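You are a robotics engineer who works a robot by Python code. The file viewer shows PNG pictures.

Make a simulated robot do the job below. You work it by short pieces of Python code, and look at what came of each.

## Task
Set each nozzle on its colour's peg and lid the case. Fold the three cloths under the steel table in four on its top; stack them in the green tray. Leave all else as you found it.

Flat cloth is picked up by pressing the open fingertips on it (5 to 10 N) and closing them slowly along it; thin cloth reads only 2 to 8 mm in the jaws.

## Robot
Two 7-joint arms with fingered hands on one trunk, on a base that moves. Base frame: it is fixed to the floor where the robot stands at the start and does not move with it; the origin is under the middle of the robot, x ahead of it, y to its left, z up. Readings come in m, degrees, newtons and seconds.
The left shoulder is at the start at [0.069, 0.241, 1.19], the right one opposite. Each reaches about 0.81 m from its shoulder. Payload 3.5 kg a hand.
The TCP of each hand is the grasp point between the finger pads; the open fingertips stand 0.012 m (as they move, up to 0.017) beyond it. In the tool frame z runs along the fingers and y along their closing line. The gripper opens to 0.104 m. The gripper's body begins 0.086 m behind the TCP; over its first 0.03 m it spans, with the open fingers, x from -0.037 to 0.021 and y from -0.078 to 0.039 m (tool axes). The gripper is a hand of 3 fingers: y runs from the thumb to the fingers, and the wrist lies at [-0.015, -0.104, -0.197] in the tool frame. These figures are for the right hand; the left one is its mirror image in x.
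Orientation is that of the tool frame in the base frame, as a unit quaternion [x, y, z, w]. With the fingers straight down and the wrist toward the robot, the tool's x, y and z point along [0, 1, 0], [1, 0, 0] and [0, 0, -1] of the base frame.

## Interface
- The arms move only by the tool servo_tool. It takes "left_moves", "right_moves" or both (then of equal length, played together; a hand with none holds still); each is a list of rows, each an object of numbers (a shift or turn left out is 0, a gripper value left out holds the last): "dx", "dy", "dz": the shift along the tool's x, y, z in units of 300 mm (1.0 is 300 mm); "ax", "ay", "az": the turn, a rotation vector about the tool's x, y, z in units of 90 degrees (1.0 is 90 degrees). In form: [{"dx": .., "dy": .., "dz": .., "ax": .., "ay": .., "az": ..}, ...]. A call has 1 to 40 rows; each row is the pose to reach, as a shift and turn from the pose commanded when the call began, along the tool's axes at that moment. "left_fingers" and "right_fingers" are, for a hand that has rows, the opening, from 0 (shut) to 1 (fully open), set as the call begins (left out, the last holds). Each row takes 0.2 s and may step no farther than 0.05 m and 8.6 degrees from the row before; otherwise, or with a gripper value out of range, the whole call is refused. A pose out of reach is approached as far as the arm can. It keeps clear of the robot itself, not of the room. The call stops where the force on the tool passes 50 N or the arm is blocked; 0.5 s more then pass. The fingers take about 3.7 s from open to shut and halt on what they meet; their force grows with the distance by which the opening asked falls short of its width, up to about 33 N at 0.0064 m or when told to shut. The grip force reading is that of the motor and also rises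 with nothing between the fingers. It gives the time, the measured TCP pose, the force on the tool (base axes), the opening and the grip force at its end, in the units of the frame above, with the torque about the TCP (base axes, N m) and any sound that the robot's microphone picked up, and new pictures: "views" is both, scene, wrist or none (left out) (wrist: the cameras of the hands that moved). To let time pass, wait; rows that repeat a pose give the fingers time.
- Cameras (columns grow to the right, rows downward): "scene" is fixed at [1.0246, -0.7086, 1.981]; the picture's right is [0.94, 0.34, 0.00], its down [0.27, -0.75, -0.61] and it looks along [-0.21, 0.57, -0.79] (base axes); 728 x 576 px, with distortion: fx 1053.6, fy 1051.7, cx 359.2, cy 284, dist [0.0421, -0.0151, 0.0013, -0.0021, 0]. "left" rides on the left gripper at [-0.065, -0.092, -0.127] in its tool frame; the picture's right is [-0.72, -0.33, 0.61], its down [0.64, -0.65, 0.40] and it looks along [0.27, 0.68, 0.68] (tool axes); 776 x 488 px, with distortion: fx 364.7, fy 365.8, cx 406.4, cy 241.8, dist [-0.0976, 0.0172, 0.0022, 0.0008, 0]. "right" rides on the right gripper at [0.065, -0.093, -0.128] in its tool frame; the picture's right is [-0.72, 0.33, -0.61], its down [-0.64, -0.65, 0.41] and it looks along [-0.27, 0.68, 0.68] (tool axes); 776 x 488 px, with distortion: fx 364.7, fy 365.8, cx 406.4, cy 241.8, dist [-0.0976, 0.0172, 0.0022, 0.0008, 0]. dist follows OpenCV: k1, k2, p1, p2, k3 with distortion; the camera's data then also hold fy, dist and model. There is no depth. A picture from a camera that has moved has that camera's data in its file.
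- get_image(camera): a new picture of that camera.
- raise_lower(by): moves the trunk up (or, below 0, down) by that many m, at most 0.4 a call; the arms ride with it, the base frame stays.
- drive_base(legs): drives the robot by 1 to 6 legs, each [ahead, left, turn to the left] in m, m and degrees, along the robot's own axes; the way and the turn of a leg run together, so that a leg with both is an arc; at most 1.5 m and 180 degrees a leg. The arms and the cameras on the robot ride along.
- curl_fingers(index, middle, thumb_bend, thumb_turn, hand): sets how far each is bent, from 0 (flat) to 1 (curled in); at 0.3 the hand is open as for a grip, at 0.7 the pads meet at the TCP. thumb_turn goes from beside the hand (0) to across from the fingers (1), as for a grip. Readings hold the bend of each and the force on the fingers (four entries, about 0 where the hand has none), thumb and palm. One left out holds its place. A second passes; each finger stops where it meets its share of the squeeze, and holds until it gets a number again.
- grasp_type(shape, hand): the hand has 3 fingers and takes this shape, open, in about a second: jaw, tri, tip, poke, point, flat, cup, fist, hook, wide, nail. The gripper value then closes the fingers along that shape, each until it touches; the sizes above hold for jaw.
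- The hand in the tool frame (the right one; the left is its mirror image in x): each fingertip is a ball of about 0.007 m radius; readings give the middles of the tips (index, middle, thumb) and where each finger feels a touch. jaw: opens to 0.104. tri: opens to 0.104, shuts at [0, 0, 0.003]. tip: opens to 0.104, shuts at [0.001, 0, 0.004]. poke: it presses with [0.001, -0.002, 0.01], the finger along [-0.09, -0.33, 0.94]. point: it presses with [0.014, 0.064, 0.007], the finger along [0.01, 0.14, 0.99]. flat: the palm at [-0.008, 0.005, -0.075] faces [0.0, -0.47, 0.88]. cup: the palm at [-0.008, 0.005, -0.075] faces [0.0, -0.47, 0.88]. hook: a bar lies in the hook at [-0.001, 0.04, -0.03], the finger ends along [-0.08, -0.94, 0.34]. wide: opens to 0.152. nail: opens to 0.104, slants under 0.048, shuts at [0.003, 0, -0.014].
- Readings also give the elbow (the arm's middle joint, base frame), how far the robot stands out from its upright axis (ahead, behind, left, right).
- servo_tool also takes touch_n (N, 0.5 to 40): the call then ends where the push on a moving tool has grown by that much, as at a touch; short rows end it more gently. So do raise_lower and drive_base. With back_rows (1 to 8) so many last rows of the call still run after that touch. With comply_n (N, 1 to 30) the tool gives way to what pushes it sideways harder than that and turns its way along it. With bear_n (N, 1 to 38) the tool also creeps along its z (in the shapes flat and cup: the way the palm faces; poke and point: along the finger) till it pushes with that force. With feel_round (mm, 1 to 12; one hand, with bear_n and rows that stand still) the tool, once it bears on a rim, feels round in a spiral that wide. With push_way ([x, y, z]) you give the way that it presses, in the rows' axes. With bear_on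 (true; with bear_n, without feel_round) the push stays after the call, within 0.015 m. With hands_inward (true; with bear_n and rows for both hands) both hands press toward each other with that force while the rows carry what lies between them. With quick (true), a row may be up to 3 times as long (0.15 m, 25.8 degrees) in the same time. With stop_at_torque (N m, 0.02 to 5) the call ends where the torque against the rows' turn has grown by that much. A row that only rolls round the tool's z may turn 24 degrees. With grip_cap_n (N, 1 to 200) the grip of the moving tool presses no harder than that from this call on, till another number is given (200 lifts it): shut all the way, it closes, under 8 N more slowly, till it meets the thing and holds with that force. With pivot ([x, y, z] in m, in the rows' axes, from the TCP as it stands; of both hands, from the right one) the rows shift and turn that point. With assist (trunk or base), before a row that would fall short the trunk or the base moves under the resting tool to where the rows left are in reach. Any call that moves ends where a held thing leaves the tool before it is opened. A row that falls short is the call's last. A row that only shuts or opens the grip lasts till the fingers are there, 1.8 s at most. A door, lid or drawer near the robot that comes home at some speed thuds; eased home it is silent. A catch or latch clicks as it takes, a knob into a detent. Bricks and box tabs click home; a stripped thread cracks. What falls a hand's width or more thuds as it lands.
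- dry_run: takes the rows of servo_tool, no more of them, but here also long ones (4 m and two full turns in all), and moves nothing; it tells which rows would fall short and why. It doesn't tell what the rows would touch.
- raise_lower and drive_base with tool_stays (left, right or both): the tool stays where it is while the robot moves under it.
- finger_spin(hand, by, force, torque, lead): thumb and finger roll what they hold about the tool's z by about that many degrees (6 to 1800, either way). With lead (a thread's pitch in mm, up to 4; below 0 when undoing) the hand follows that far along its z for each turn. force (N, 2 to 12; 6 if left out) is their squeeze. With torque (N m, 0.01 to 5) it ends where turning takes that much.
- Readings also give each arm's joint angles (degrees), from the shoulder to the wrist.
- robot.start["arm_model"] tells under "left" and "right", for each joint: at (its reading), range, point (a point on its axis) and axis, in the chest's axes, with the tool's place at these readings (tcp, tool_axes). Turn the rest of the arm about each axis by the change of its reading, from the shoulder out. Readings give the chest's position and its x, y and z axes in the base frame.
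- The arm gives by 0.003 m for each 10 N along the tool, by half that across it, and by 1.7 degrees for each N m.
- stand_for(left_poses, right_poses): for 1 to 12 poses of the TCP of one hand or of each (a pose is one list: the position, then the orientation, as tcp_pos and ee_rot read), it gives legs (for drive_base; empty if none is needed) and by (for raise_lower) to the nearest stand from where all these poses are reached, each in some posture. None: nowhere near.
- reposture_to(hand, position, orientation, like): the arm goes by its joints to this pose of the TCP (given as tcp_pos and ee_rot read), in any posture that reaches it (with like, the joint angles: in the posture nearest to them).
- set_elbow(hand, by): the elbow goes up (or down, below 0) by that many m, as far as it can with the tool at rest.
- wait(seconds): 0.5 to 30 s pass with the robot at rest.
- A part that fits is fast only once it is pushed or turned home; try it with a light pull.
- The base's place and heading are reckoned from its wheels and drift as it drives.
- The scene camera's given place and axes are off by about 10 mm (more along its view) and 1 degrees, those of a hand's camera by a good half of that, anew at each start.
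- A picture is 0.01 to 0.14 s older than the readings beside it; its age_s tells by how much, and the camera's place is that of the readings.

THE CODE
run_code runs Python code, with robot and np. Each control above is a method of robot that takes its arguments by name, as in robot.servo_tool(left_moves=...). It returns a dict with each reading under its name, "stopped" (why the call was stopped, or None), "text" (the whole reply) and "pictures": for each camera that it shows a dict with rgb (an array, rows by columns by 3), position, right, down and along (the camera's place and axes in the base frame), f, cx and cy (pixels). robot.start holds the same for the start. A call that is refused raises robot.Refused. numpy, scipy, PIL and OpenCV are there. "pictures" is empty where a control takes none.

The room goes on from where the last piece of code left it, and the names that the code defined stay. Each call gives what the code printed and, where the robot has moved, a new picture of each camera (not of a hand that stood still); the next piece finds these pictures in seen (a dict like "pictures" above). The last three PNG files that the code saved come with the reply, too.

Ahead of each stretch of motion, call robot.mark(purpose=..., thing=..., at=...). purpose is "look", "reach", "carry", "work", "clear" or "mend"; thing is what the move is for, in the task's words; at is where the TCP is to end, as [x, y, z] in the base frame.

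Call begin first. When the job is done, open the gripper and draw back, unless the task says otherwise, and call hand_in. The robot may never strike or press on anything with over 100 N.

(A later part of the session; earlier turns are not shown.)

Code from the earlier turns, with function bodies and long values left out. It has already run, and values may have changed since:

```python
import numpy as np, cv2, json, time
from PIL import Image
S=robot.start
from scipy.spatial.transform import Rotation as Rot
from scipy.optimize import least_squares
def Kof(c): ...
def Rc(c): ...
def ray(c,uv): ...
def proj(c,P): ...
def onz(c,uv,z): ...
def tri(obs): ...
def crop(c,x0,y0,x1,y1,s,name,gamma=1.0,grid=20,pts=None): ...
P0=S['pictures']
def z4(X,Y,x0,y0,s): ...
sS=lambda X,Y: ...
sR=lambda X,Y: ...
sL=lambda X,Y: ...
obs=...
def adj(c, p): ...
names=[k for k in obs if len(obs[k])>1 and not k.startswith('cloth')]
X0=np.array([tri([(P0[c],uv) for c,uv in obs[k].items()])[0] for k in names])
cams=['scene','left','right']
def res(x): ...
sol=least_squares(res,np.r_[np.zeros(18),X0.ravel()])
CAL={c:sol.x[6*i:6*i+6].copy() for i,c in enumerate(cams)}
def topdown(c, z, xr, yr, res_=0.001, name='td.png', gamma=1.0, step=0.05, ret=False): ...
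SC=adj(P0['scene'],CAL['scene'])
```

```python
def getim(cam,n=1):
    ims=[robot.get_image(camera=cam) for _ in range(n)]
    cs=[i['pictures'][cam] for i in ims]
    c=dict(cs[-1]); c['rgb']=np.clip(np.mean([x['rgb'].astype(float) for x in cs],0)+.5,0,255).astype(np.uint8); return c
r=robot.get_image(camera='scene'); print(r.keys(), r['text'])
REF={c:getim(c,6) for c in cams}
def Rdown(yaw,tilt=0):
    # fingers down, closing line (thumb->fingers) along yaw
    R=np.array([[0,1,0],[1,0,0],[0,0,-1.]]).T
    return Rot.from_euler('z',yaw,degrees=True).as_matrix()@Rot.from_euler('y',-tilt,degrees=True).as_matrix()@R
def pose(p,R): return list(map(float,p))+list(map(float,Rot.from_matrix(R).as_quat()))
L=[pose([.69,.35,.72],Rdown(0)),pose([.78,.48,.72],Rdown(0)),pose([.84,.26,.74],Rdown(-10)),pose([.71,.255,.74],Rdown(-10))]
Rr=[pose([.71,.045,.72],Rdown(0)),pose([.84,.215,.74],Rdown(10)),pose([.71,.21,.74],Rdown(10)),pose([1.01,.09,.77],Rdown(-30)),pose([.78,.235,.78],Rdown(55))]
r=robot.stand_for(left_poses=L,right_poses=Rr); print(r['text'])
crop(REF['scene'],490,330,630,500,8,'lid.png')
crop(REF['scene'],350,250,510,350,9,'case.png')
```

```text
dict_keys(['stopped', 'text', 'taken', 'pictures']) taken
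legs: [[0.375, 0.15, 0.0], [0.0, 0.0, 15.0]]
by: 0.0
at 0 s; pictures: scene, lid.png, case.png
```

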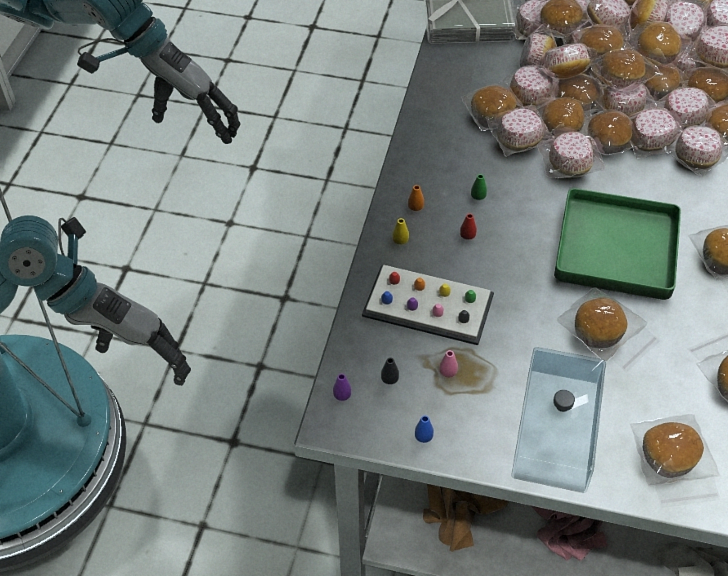

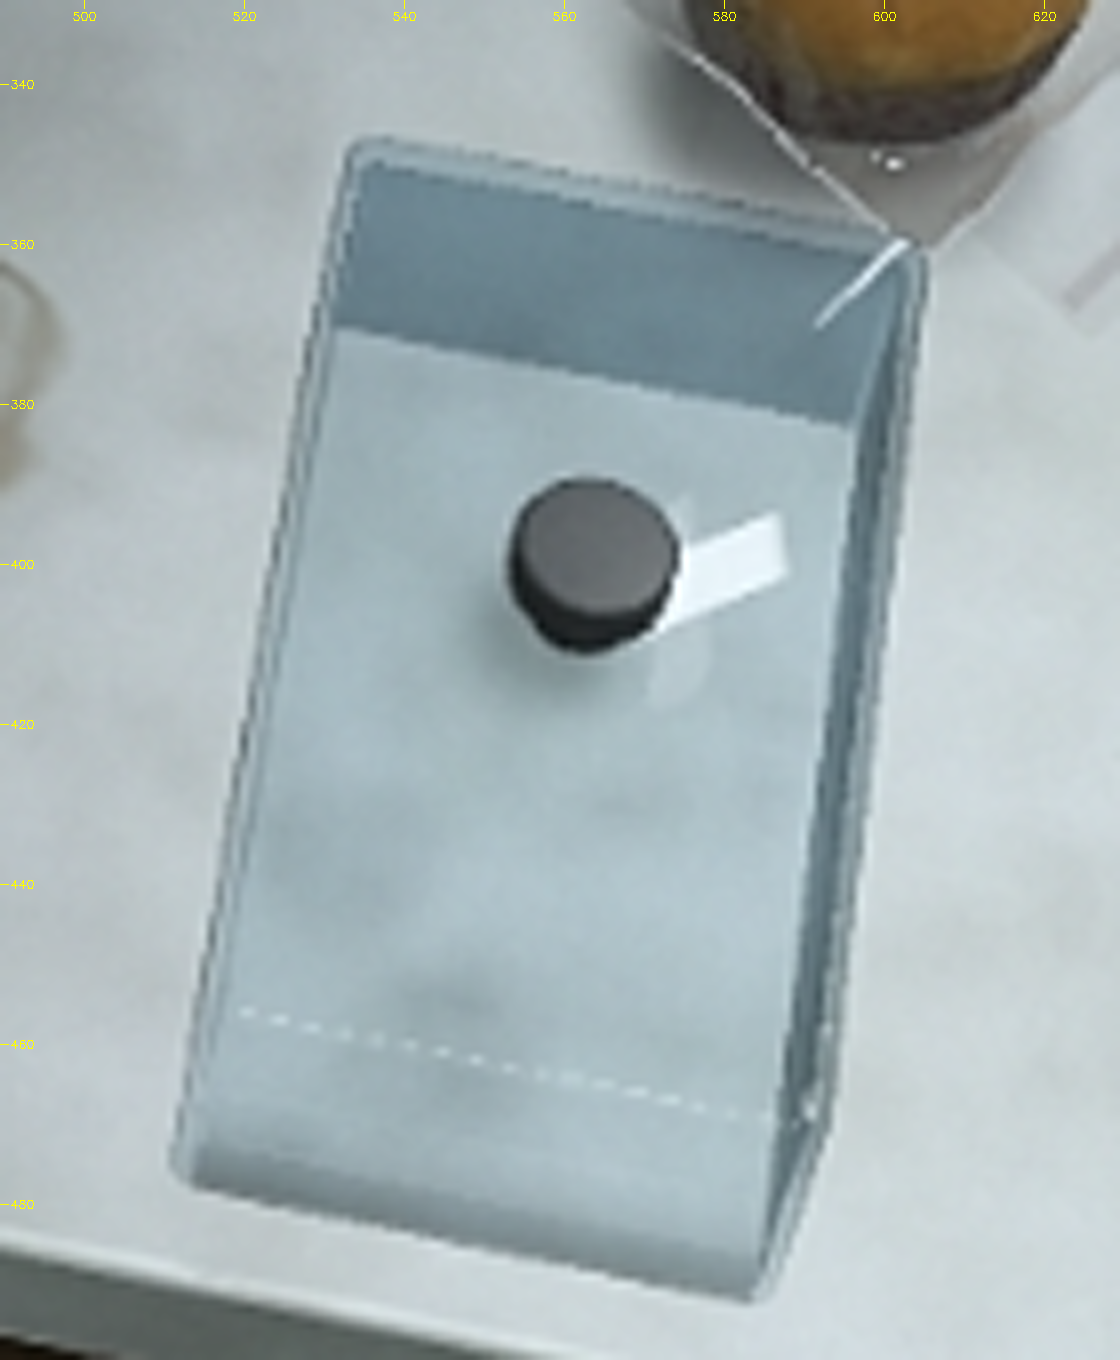

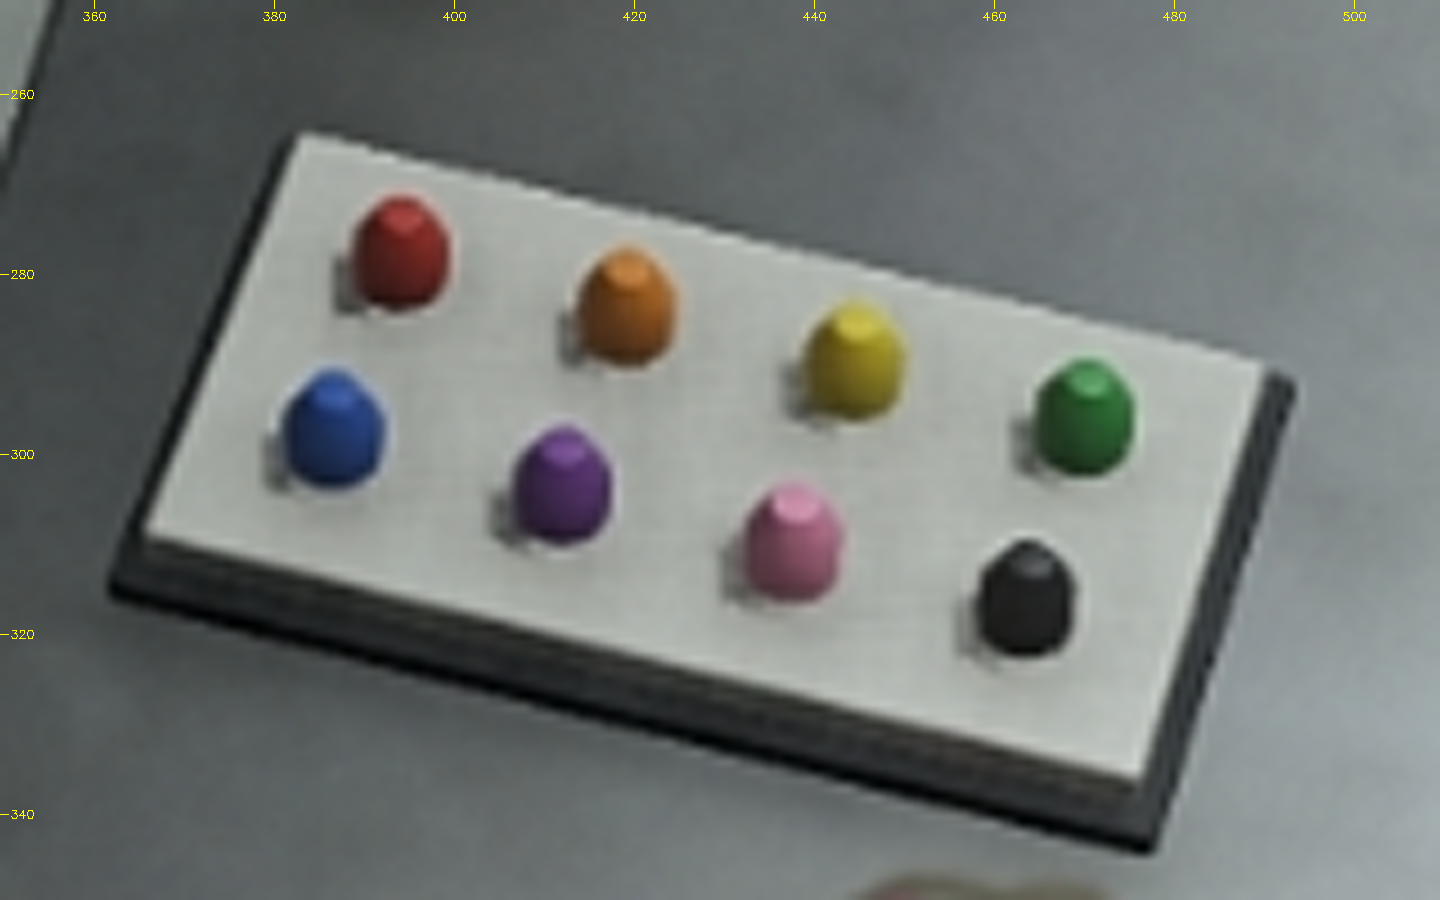

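```python
AM=S['arm_model']
def fk(hand,q,ch_p,ch_R,pts=False):
    m=AM[hand]; R=np.eye(3); t=np.zeros(3); J=[]
    for i in range(7):
        a=np.array(m['axis'][i],float); a/=np.linalg.norm(a); p=np.array(m['point'][i],float)
        J.append(ch_p+ch_R@(R@p+t))
        Ri=Rot.from_rotvec(a*np.radians(q[i]-m['at'][i])).as_matrix()
        t=t+R@(p-Ri@p); R=R@Ri
    P=ch_p+ch_R@(R@np.array(m['tcp'])+t); RR=ch_R@R@np.array(m['tool_axes']).T
    return (P,RR,np.array(J)) if pts else (P,RR)
def chest(r): return np.array(r['chest position'],float),np.array(r['chest axes'],float).T
def ik(hand,p,R,ch,q0=None,w=0.0005):
    m=AM[hand]; lo,hi=np.array(m['range']).T; q0=np.array(m['at'] if q0 is None else q0,float)
    def f(q):
        P,RR=fk(hand,q,*ch); return np.r_[(P-p)*10,Rot.from_matrix(RR@R.T).as_rotvec(),w*np.radians(q-q0)]
    s=least_squares(f,np.clip(q0,lo+1.1,hi-1.1),bounds=(lo+1,hi-1),x_scale=50)
    return s.x,np.linalg.norm(s.fun[:3])/10,np.degrees(np.linalg.norm(s.fun[3:6]))
print(fk('left',S['left_joint angles'],*chest(S)))
def chest_at(x,y,h,dz=0,base=S):
    p,R=chest(base); Z=Rot.from_euler('z',h,degrees=True).as_matrix()
    return Z@(p-[-.0022,-.0017,0])+[x,y,dz],Z@R
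for st in [(0.33,0.22,0),(0.35,0.19,0),(0.37,0.2,5)]:
    print(st); ch=chest_at(*st)
    for h,ps in (('left',L),('right',Rr+[pose([1.01,.09,.78],Rdown(0)),pose([.78,.235,.78],Rdown(85)),pose([1.01,.09,.78],Rdown(-10)),pose([1.01,.09,.78],Rdown(30)),pose([.78,.235,.78],Rdown(-65))])):
        for p in ps:
            q,e,a=ik(h,np.array(p[:3]),Rot.from_quat(p[3:]).as_matrix(),ch); print(h,p[:3],np.round(q),round(e,3),round(a,1))
```

```text
(array([0.3666, 0.3092, 0.8813]), array([[ 0.0006,  0.9999,  0.0012],
       [ 1.    , -0.0006,  0.0014],
       [ 0.0014,  0.0012, -0.9999]]))
(0.33, 0.22, 0)
left [0.69, 0.35, 0.72] [ -8.  11. -28. 119. -17. -68.  32.] 0.0 0.0
left [0.78, 0.48, 0.72] [  3.  22. -12. 108.   9. -62.  20.] 0.0 0.0
left [0.84, 0.26, 0.74] [ 23.  -2. -31.  89.  -8. -68.  24.] 0.0 0.0
left [0.71, 0.255, 0.74] [  2.   3. -39. 112. -19. -73.  29.] 0.0 0.0
right [0.71, 0.045, 0.72] [  2.  30. -36. 119.  -6. -69.  47.] 0.0 0.0
right [0.84, 0.215, 0.74] [ 31.   2. -45.  85.  -4. -69.  38.] 0.0 0.0
right [0.71, 0.21, 0.74] [ 14.  10. -54. 110. -15. -79.  46.] 0.0 0.0
right [1.01, 0.09, 0.77] [ 63.  -7. -35.  29.  -8. -61.  64.] 0.0 0.0
right [0.78, 0.235, 0.78] [ 33.  12. -47.  98.  30. -69.  -5.] 0.0 0.0
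right [1.01, 0.09, 0.78] [ 56.   2. -32.  47.   9. -55.  26.] 0.0 0.0
right [0.78, 0.235, 0.78] [ 36.   6. -38.  86.  49. -78. -46.] 0.0 0.0
right [1.01, 0.09, 0.78] [ 56.  -0. -33.  45.   1. -59.  39.] 0.0 0.0
right [1.01, 0.09, 0.78] [ 60.   3. -24.  37.  34. -51. -24.] 0.0 0.0
right [0.78, 0.235, 0.78] [  34.  -22.  -45.   67.  -32. -113.  104.] 0.0 0.0
(0.35, 0.19, 0)
left [0.69, 0.35, 0.72] [-14.  14. -24. 124. -15. -66.  31.] 0.0 0.0
left [0.78, 0.48, 0.72] [ -2.  26.  -8. 111.  13. -60.  18.] 0.0 0.0
left [0.84, 0.26, 0.74] [ 18.   3. -30.  96.  -6. -69.  22.] 0.0 0.0
left [0.71, 0.255, 0.74] [ -3.   7. -36. 118. -17. -72.  27.] 0.0 0.0
right [0.71, 0.045, 0.72] [  1.  27. -41. 120. -12. -72.  50.] 0.0 0.0
right [0.84, 0.215, 0.74] [ 30.  -1. -48.  85.  -8. -71.  41.] 0.0 0.0
right [0.71, 0.21, 0.74] [ 14.   7. -58. 108. -19. -81.  48.] 0.0 0.0
right [1.01, 0.09, 0.77] [ 58.  -8. -36.  38. -11. -67.  66.] 0.0 0.0
right [0.78, 0.235, 0.78] [ 33.   9. -51.  99.  26. -69.  -0.] 0.0 0.0
right [1.01, 0.09, 0.78] [ 52.   1. -34.  54.   6. -60.  31.] 0.0 0.0
right [0.78, 0.235, 0.78] [ 35.   5. -43.  88.  46. -76. -41.] 0.0 0.0
right [1.01, 0.09, 0.78] [ 53.  -1. -34.  52.  -2. -63.  43.] 0.0 0.0
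right [1.01, 0.09, 0.78] [ 55.   3. -29.  48.  31. -54. -14.] 0.0 0.0
right [0.78, 0.235, 0.78] [  34.  -22.  -52.   68.  -27. -114.  110.] 0.002 2.8
(0.37, 0.2, 5)
left [0.69, 0.35, 0.72] [-12.  12. -30. 123. -17. -66.  29.] 0.0 0.0
left [0.78, 0.48, 0.72] [  1.  23. -13. 111.  10. -62.  17.] 0.0 0.0
left [0.84, 0.26, 0.74] [ 18.  -1. -35.  95.  -8. -69.  21.] 0.0 0.0
left [0.71, 0.255, 0.74] [ -2.   5. -42. 117. -19. -72.  26.] 0.0 0.0
right [0.71, 0.045, 0.72] [ -8.  33. -36. 126. -15. -70.  56.] 0.0 0.0
right [0.84, 0.215, 0.74] [ 24.   6. -46.  96.  -9. -75.  44.] 0.0 0.0
right [0.71, 0.21, 0.74] [  9.  12. -57. 115. -22. -83.  52.] 0.0 0.0
right [1.01, 0.09, 0.77] [ 47.   2. -32.  62. -12. -78.  64.] 0.0 0.0
right [0.78, 0.235, 0.78] [ 28.  18. -50. 109.  24. -70.   6.] 0.0 0.0
right [1.01, 0.09, 0.78] [ 43.  11. -31.  72.   6. -67.  33.] 0.0 0.0
right [0.78, 0.235, 0.78] [ 31.  14. -43.  99.  47. -75. -34.] 0.0 0.0
right [1.01, 0.09, 0.78] [ 44.   8. -31.  71.  -1. -71.  43.] 0.0 0.0
right [1.01, 0.09, 0.78] [ 45.  15. -28.  67.  32. -60.  -7.] 0.0 0.0
right [0.78, 0.235, 0.78] [  22.  -22.  -42.   80.  -44. -114.  100.] 0.001 2.5
at 0 s; pictures: none, as the robot has not moved
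```

```python
robot.mark(purpose='reach',thing='nozzles',at=[0.82,0.14,0.834])
ST=robot.drive_base(legs=[[0.35,0.21,0]]); print(ST['text'])
```

```text
t: 2.8
left_tcp_pos: [0.7146, 0.5195, 0.8808]
left_ee_rot: [0.705, 0.71, 0.001, -0.001]
left_contact_force: [0.0, 0.2, 0.4]
left_ft_torque: [-0.03, 0.03, -0.03]
left_finger_gap: 0.1037
left_grasp_force: 0.1
left_shape: jaw
left_bend: [0.3, 0.3, 0.3, 0.97]
left_finger forces: [0.0, 0.0, 0.0, 0.0, 0.1, 0.1]
left_fingertips: [[-0.0063, 0.0582, 0.0033], [0.011, 0.0585, 0.0044], [-0.0002, -0.0585, 0.0013]]
left_joint angles: [-7.7, 37.6, 8.5, 143.4, 28.9, -87.1, 24.8]
left_elbow: [0.38, 0.6361, 0.955]
right_tcp_pos: [0.8226, 0.138, 0.834]
right_ee_rot: [0.705, 0.71, 0.0, 0.0]
right_contact_force: [-0.2, -0.1, -0.2]
right_ft_torque: [0.0, -0.03, 0.0]
right_finger_gap: 0.1037
right_grasp_force: 0.0
right_shape: jaw
right_bend: [0.3, 0.3, 0.3, 0.97]
right_finger forces: [0.0, 0.1, 0.0, 0.0, 0.1, 0.0]
right_fingertips: [[0.0053, 0.0579, 0.0028], [-0.0115, 0.0591, 0.0042], [-0.0002, -0.0584, 0.0031]]
right_joint angles: [27.4, 9.1, -39.9, 112.4, -4.5, -93.2, 40.2]
right_elbow: [0.542, -0.061, 0.914]
trunk travel left (down, up): [-0.287, 0.467]
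robot x, y, heading: [0.3511, 0.2069, 0.2]
stands out: [0.55, 0.24, 0.5, 0.34]
chest position: [0.3998, 0.2081, 1.193]
chest axes: [[0.9904, 0.0059, -0.1383], [-0.006, 1.0, -0.0001], [0.1383, 0.0009, 0.9904]]
at 3 s; pictures: scene, right, left
```

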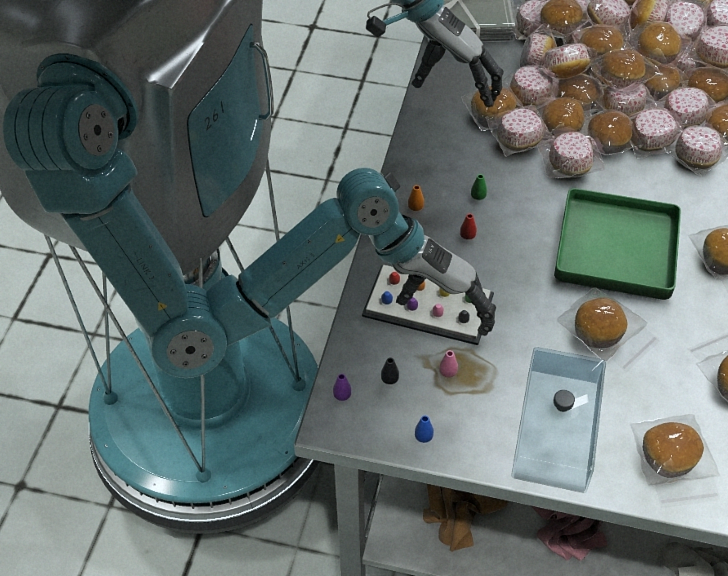

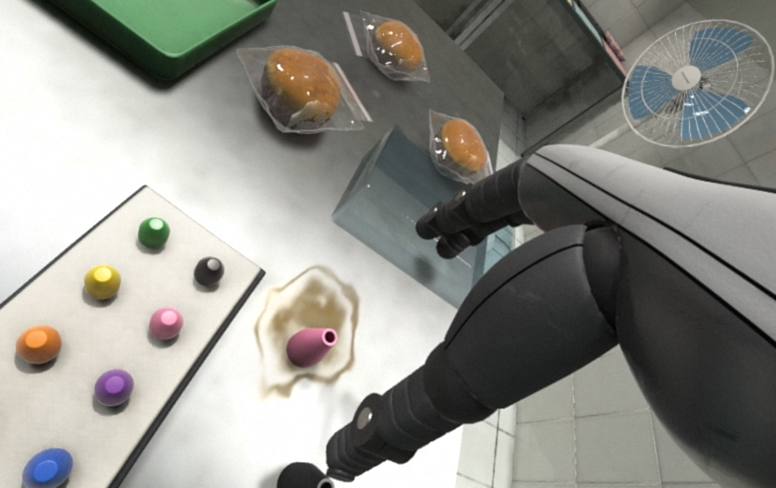

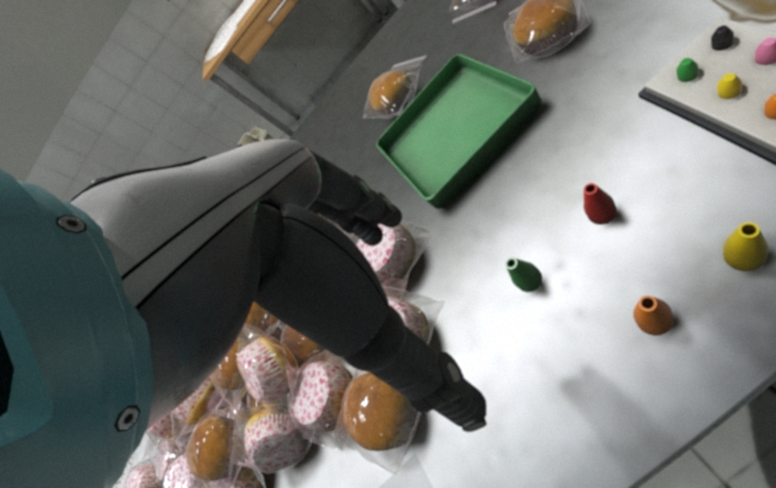

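```python
P1={c:getim(c,4) for c in cams}
crop(P1['right'],0,170,360,488,4,'r.png')
crop(P1['left'],490,0,776,350,4,'l.png')
crop(P1['right'],300,100,520,488,3.5,'r2.png')
```

```text
at 3 s; pictures: r.png, l.png, r2.png
```

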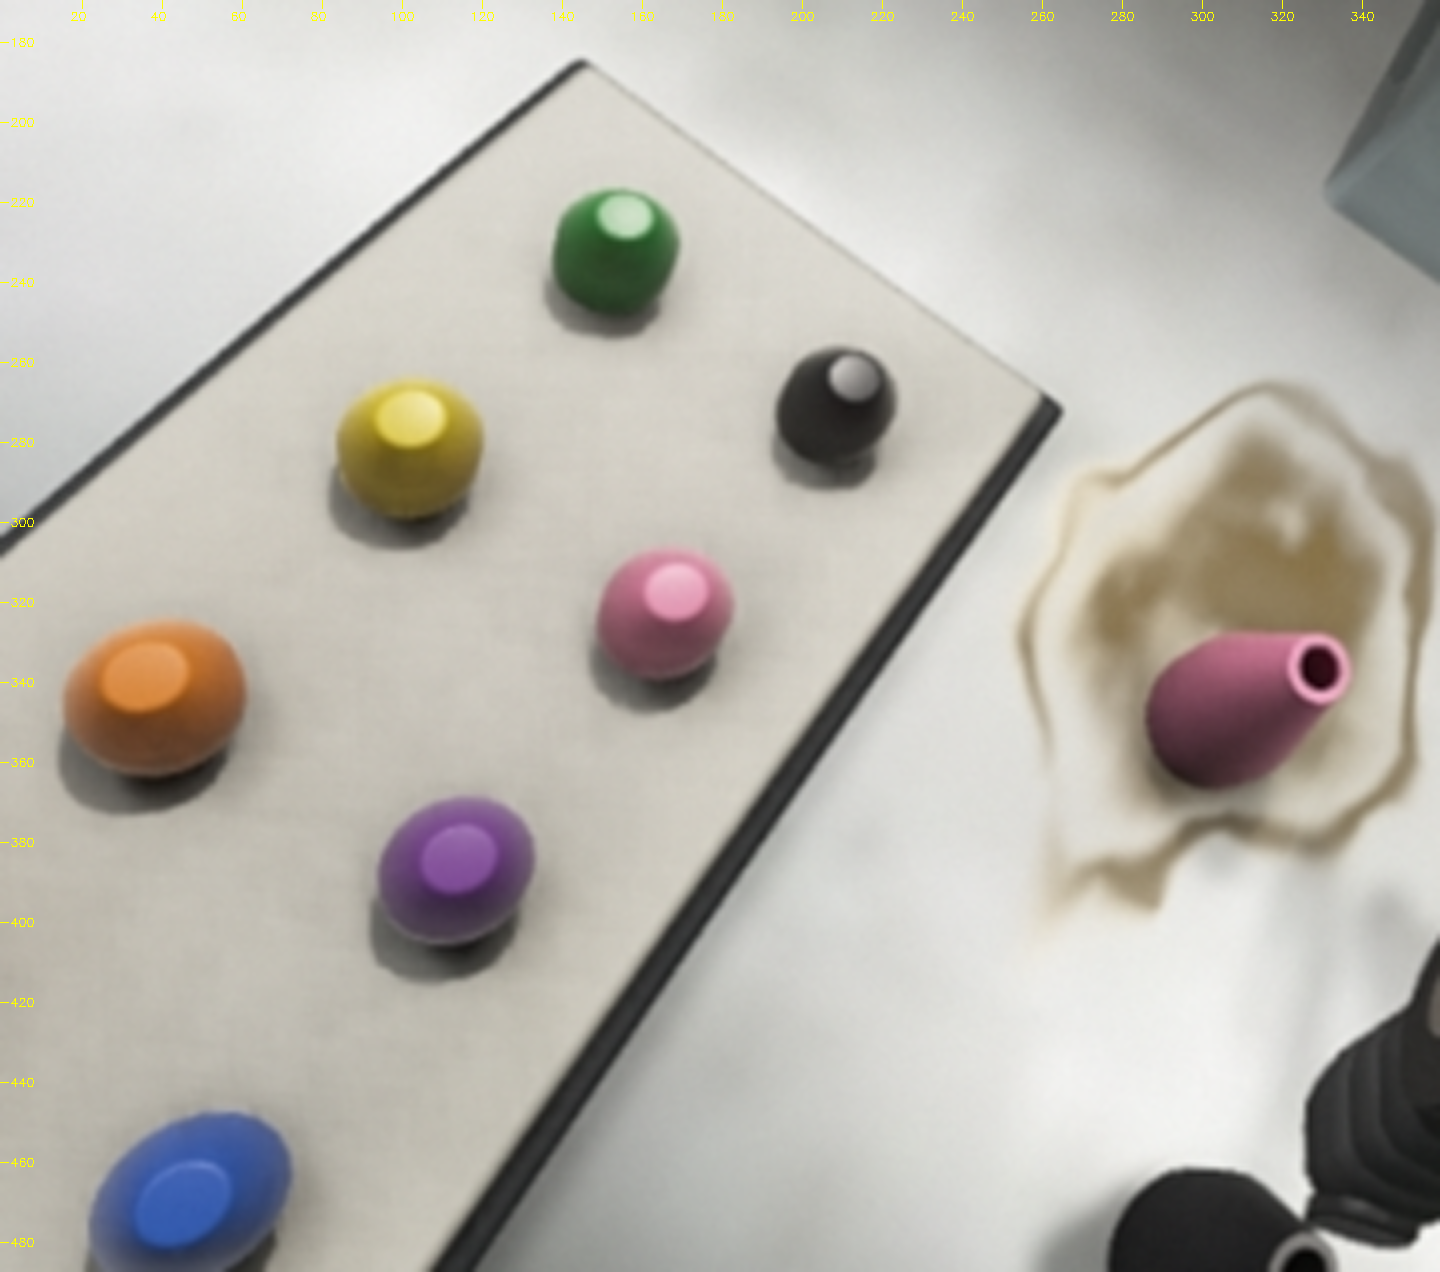

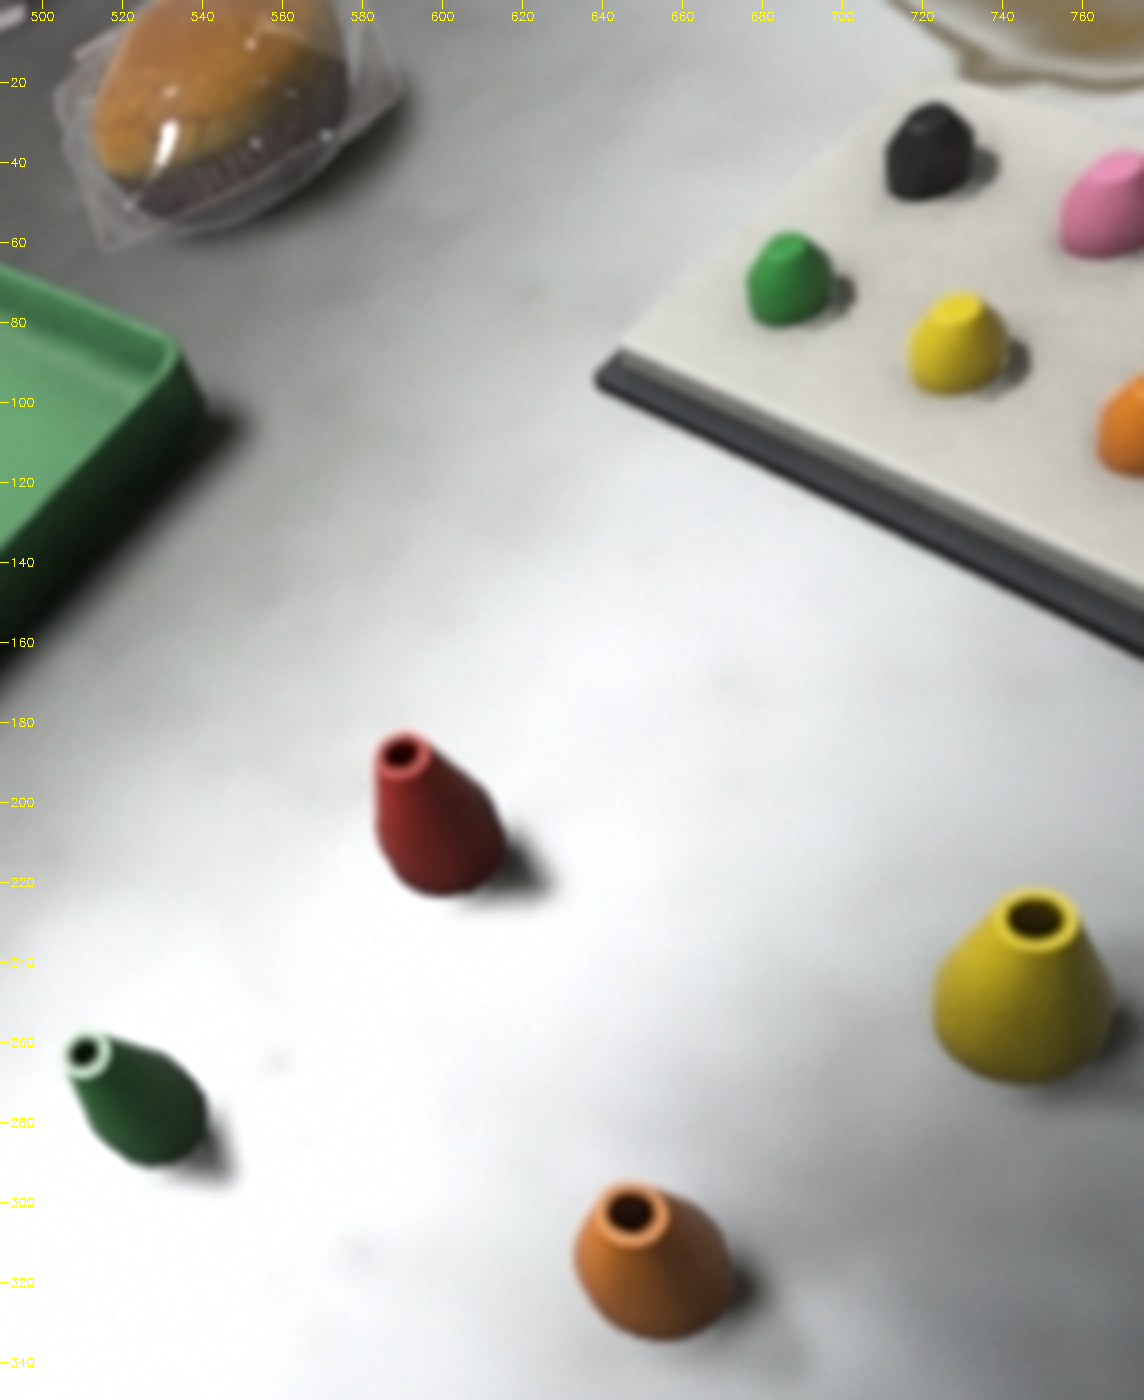

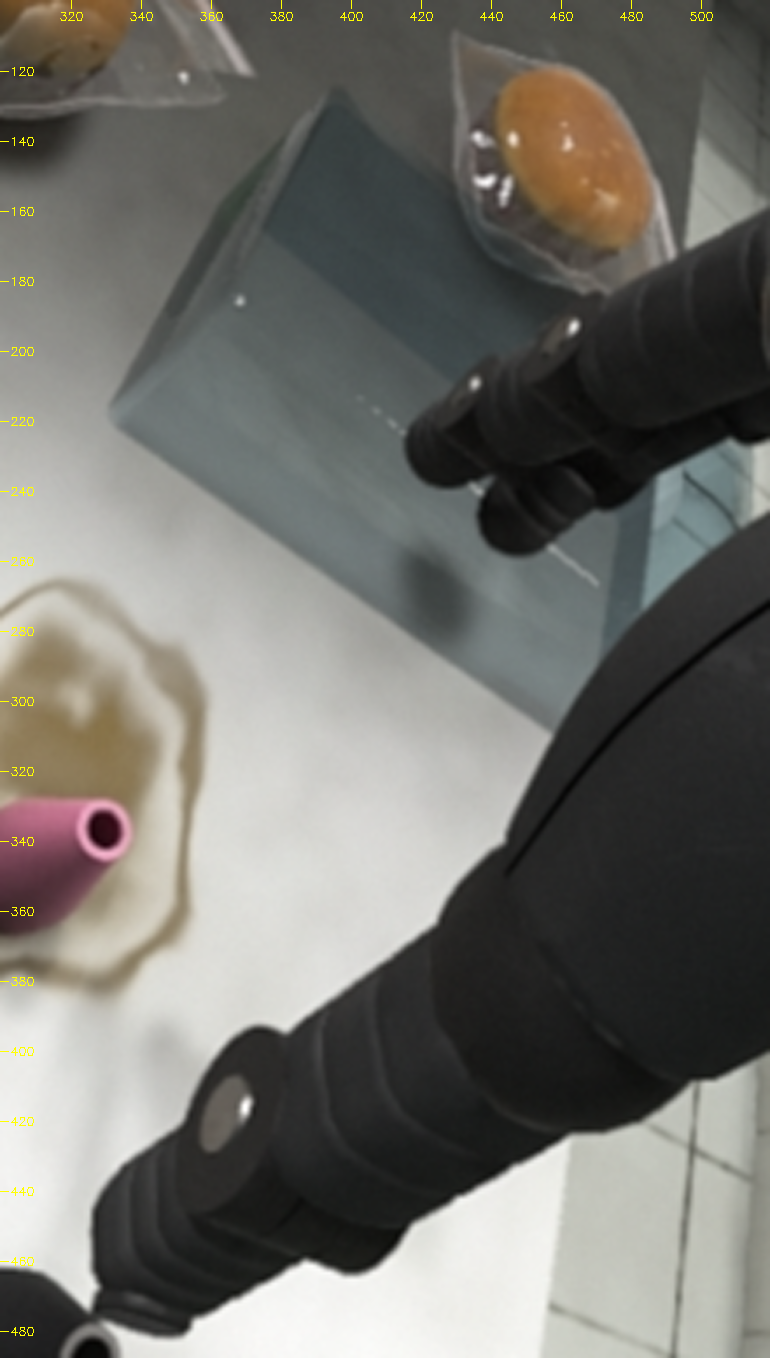

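```python
sC=lambda X,Y:z4(X,Y,350,250,9); r1=lambda X,Y:z4(X,Y,0,170,4); l1=lambda X,Y:z4(X,Y,490,0,4); r2=lambda X,Y:z4(X,Y,300,100,3.5)
OB=[] # (cam dict, camname, stand, feature, uv, sigma)
for k,o in obs.items():
    if k.startswith('cloth') or k=='cb_blue': continue
    for c,uv in o.items():
        if k.startswith('c_') and c=='scene': continue
        OB.append((P0[c],c,0,k,uv,0.5 if k not in('foot',) else 2))
for k,XY in {'p_red':(402,214),'p_orange':(629,268),'p_yellow':(856,321),'p_green':(1088,377),'p_blue':(334,389),'p_purple':(565,446),'p_pink':(796,504),'p_black':(1031,559),
 'c_red':(300,131),'c_green':(1265,366),'c_black':(1140,779),'c_blue':(143,534)}.items(): OB.append((P0['scene'],'scene',0,k,sC(*XY),0.3))
for k,XY in {'p_green':(625,216),'p_black':(854,378),'p_yellow':(411,418),'p_pink':(676,590),'p_orange':(146,677),'p_purple':(459,858),'p_blue':(183,1203),'pink':(1319,668),'c_green':(586,66),'c_black':(1040,396),'black':(1303,1268)}.items(): OB.append((P1['right'],'right',1,k,r1(*XY),0.4 if k!='black' else 1))
for k,XY in {'p_green':(787,247),'p_yellow':(961,308),'p_black':(930,118),'p_pink':(1120,166),'red':(401,754),'green':(86,1054),'orange':(630,1213),'yellow':(1035,918),'c_green':(620,344)}.items(): OB.append((P1['left'],'left',1,k,l1(*XY),0.4))
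COL=['red','orange','yellow','green','blue','purple','pink','black']
def tp(r,h): return np.array(r[h+'_tcp_pos'],float),Rot.from_quat(r[h+'_ee_rot']).as_matrix()
p,R=tp(ST,'right')
for t in ST['right_fingertips']: print(proj(adj(P1['right'],CAL['right']),p+R@t),proj(P1['right'],p+R@t))
print(r2(445,445),r2(517,515))
p,R=tp(ST,'left')
for t in ST['left_fingertips']: print(proj(adj(P1['left'],CAL['left']),p+R@t),proj(P1['left'],p+R@t))
crop(P1['left'],330,170,520,450,4,'l.png',0.6)
def mv(c,s):
    d=dict(c); Z=Rot.from_euler('z',s[2]).as_matrix()
    d['position']=Z@(np.array(c['position'])-[.35,.21,0])+[.35+s[0],.21+s[1],0]
    for k in('right','down','along'): d[k]=Z@np.array(c[k])
    return d
TIPOB=[] # cam, name, world point, uv
def model(x):
    F={}
    cx,cy,th,px,py,zp,zn,zc,hl,hw=x[21:31]
    ex=np.array([np.cos(th),np.sin(th),0]);ey=np.array([-np.sin(th),np.cos(th),0]);C=np.array([cx,cy,0])
    for i,k in enumerate(COL):
        F['p_'+k]=C+ex*px*(i%4-1.5)+ey*py*(0.5-i//4)+[0,0,zp]
        F[k]=np.r_[x[31+2*i:33+2*i],zn]
    for k,(a,b) in {'c_red':(-1,1),'c_green':(1,1),'c_black':(1,-1),'c_blue':(-1,-1)}.items(): F[k]=C+ex*a*hl+ey*b*hw+[0,0,zc]
    F['tcorner']=x[47:50];F['foot']=x[50:53]
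    return F
def camof(c,name,st,x):
    i=cams.index(name); d=adj(c,x[6*i:6*i+6])
    return mv(d,x[18:21]) if st==0 else d
def bres(x):
    F=model(x); r=[]; cache={}
    for c,name,st,k,uv,sg in OB:
        if id(c) not in cache: cache[id(c)]=camof(c,name,st,x)
        r+=list((proj(cache[id(c)],F[k])[0]-uv)/sg)
    for c,name,P,uv,sg in TIPOB: r+=list((proj(camof(c,name,1,x),P)[0]-uv)/sg)
    r+=list(x[:3]/[.007,.007,.012])+list(x[3:6]/.012)
    for i in (1,2): r+=list(x[6*i:6*i+3]/.004)+list(x[6*i+3:6*i+6]/.007)
    r+=list(x[18:21]/[.005,.005,.006]); r.append((F['foot'][2]-.005)/.006); r.append((x[24]-x[25])/.0003)
    return np.array(r)
x0=np.r_[np.zeros(21),.778,.236,.047,.041,.041,.73,.742,.715,.085,.045,[.79,.396,.69,.43,.69,.35,.78,.48,.84,.02,.71,.046,.84,.135,.764,.095],.678,-.053,.7,.72,.025,.005]
def solve(x0):
    s=least_squares(bres,x0,x_scale=0.01); cov=np.linalg.inv(s.jac.T@s.jac); sd=np.sqrt(np.diag(cov))
    print('cost',s.cost,len(s.fun)); print(s.x[:18].reshape(3,6)); print('stand',s.x[18:21]); print('case',s.x[21:31]); print('sd',sd[21:31])
    return s.x,s
XB,s_=solve(x0); F=model(XB)
for k in F: print(k,F[k])
for o,rr in zip(OB,s_.fun[:2*len(OB)].reshape(-1,2)):
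    if np.abs(rr).max()>2: print(o[1:4],rr)
```

```text
[[427.1453 230.3732]] [[427.4538 230.5524]]
[[447.2169 249.3864]] [[446.6635 249.0238]]
[[342.4899 457.7267]] [[345.7043 443.8113]]
(426.7857142857143, 226.78571428571428) (447.3571428571429, 246.78571428571428)
[[389.5833 223.8706]] [[388.0937 227.8387]]
[[370.2616 243.2025]] [[368.1823 247.6906]]
[[467.4418 424.7948]] [[467.6518 441.25  ]]
cost 27.059533684277 133
[[ 0.0009 -0.0016  0.009   0.015  -0.0119 -0.0025]
 [-0.0016  0.0011 -0.0095 -0.0062  0.0072  0.0008]
 [-0.0012 -0.0018  0.0088 -0.0055  0.0079  0.0069]]
stand [ 0.0009 -0.      0.0017]
case [0.7779 0.2363 0.0489 0.0397 0.0396 0.7323 0.7415 0.7149 0.0847 0.0451]
sd [0.0027 0.0028 0.0041 0.0003 0.0003 0.0033 0.0033 0.0034 0.0006 0.0003]
p_red [0.7175 0.2532 0.7323]
red [0.7934 0.3963 0.7415]
p_orange [0.7571 0.2551 0.7323]
orange [0.695  0.4268 0.7415]
p_yellow [0.7968 0.2571 0.7323]
yellow [0.6949 0.3499 0.7415]
p_green [0.8365 0.259  0.7323]
green [0.7845 0.4849 0.7415]
p_blue [0.7194 0.2136 0.7323]
blue [0.8419 0.0213 0.7415]
p_purple [0.7591 0.2156 0.7323]
purple [0.7114 0.0458 0.7415]
p_pink [0.7987 0.2175 0.7323]
pink [0.8418 0.1351 0.7415]
p_black [0.8384 0.2195 0.7323]
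black [0.7667 0.0949 0.7415]
c_red [0.6912 0.2772 0.7149]
c_green [0.8603 0.2855 0.7149]
c_black [0.8647 0.1954 0.7149]
c_blue [0.6956 0.1872 0.7149]
tcorner [ 0.6801 -0.0535  0.6986]
foot [0.7207 0.0214 0.004 ]
('left', 0, 'c_black') [0.1577 2.1832]
at 3 s; pictures: l.png
```

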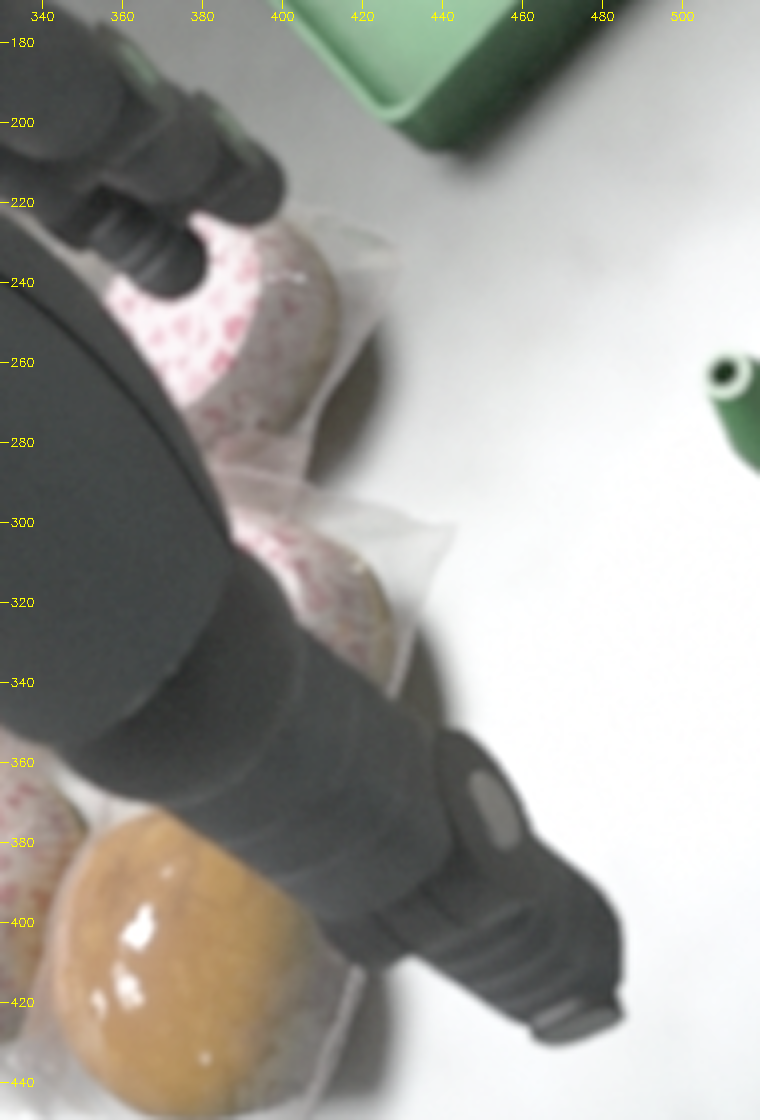

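```python
TIPOB=[]
p,R=tp(ST,'right')
for t,uv,sg in zip(ST['right_fingertips'],[(426.8,226.8),(447.4,246.8),(342,453)],[1.2,1.2,3]): TIPOB.append((P1['right'],'right',p+R@t,np.array(uv),sg))
p,R=tp(ST,'left')
for t,uv,sg in zip(ST['left_fingertips'],[(390,215),(370.5,233.5),(469,409)],[1.2,1.2,3]): TIPOB.append((P1['left'],'left',p+R@t,np.array(uv),sg))
XB,s_=solve(XB); F=model(XB)
for k in F: print(k,F[k])
print(s_.fun[2*len(OB):2*len(OB)+12])
def cam(c,name): return camof(c,name,1,XB)
SC=camof(REF['scene'],'scene',0,XB)
# nozzle profile overlay
def ring(c,C,r,n=24): 
    a=np.linspace(0,2*np.pi,n,endpoint=False); return proj(c,np.array(C)+r*np.stack([np.cos(a),np.sin(a),0*a],1))
zt=F['tcorner'][2]
c=camof(P0['right'],'right',0,XB)
pts=np.vstack([np.vstack([ring(c,[*F[k][:2],zt],.012),ring(c,[*F[k][:2],zt+.012],.012),ring(c,F[k],.0055)]) for k in ['purple','black','blue']])
crop(REF['right'],290,15,410,125,11,'r.png',0.7,pts=pts)
```

```text
cost 33.76388185274001 145
[[ 0.0043  0.001  -0.0097  0.0158 -0.0125 -0.0053]
 [-0.0024  0.0064 -0.0117 -0.0057  0.0084 -0.0025]
 [-0.0008  0.0005  0.0081 -0.0051  0.0055  0.0058]]
stand [-0.0035 -0.0034  0.0008]
case [0.7763 0.2356 0.0507 0.0403 0.0402 0.7286 0.7377 0.7109 0.0859 0.0458]
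sd [0.001  0.0006 0.0028 0.0002 0.0002 0.0016 0.0015 0.0016 0.0004 0.0002]
p_red [0.7149 0.2526 0.7286]
red [0.7916 0.3982 0.7377]
p_orange [0.7552 0.2547 0.7286]
orange [0.6916 0.4291 0.7377]
p_yellow [0.7955 0.2567 0.7286]
yellow [0.6918 0.3509 0.7377]
p_green [0.8357 0.2588 0.7286]
green [0.7822 0.4881 0.7377]
p_blue [0.7169 0.2124 0.7286]
blue [0.8415 0.0174 0.7377]
p_purple [0.7572 0.2145 0.7286]
purple [0.7092 0.0421 0.7377]
p_pink [0.7975 0.2165 0.7286]
pink [0.8415 0.1328 0.7377]
p_black [0.8378 0.2186 0.7286]
black [0.7652 0.092  0.7377]
c_red [0.6882 0.277  0.7109]
c_green [0.8598 0.2857 0.7109]
c_black [0.8645 0.1942 0.7109]
c_blue [0.6928 0.1855 0.7109]
tcorner [ 0.6777 -0.0587  0.6942]
foot [0.7127 0.0179 0.0039]
[ 0.7076  0.3368  0.1895 -0.3978  0.512   0.124   0.1502  0.6575  0.5044  1.0922 -1.1197 -0.6593]
at 3 s; pictures: r.png
```

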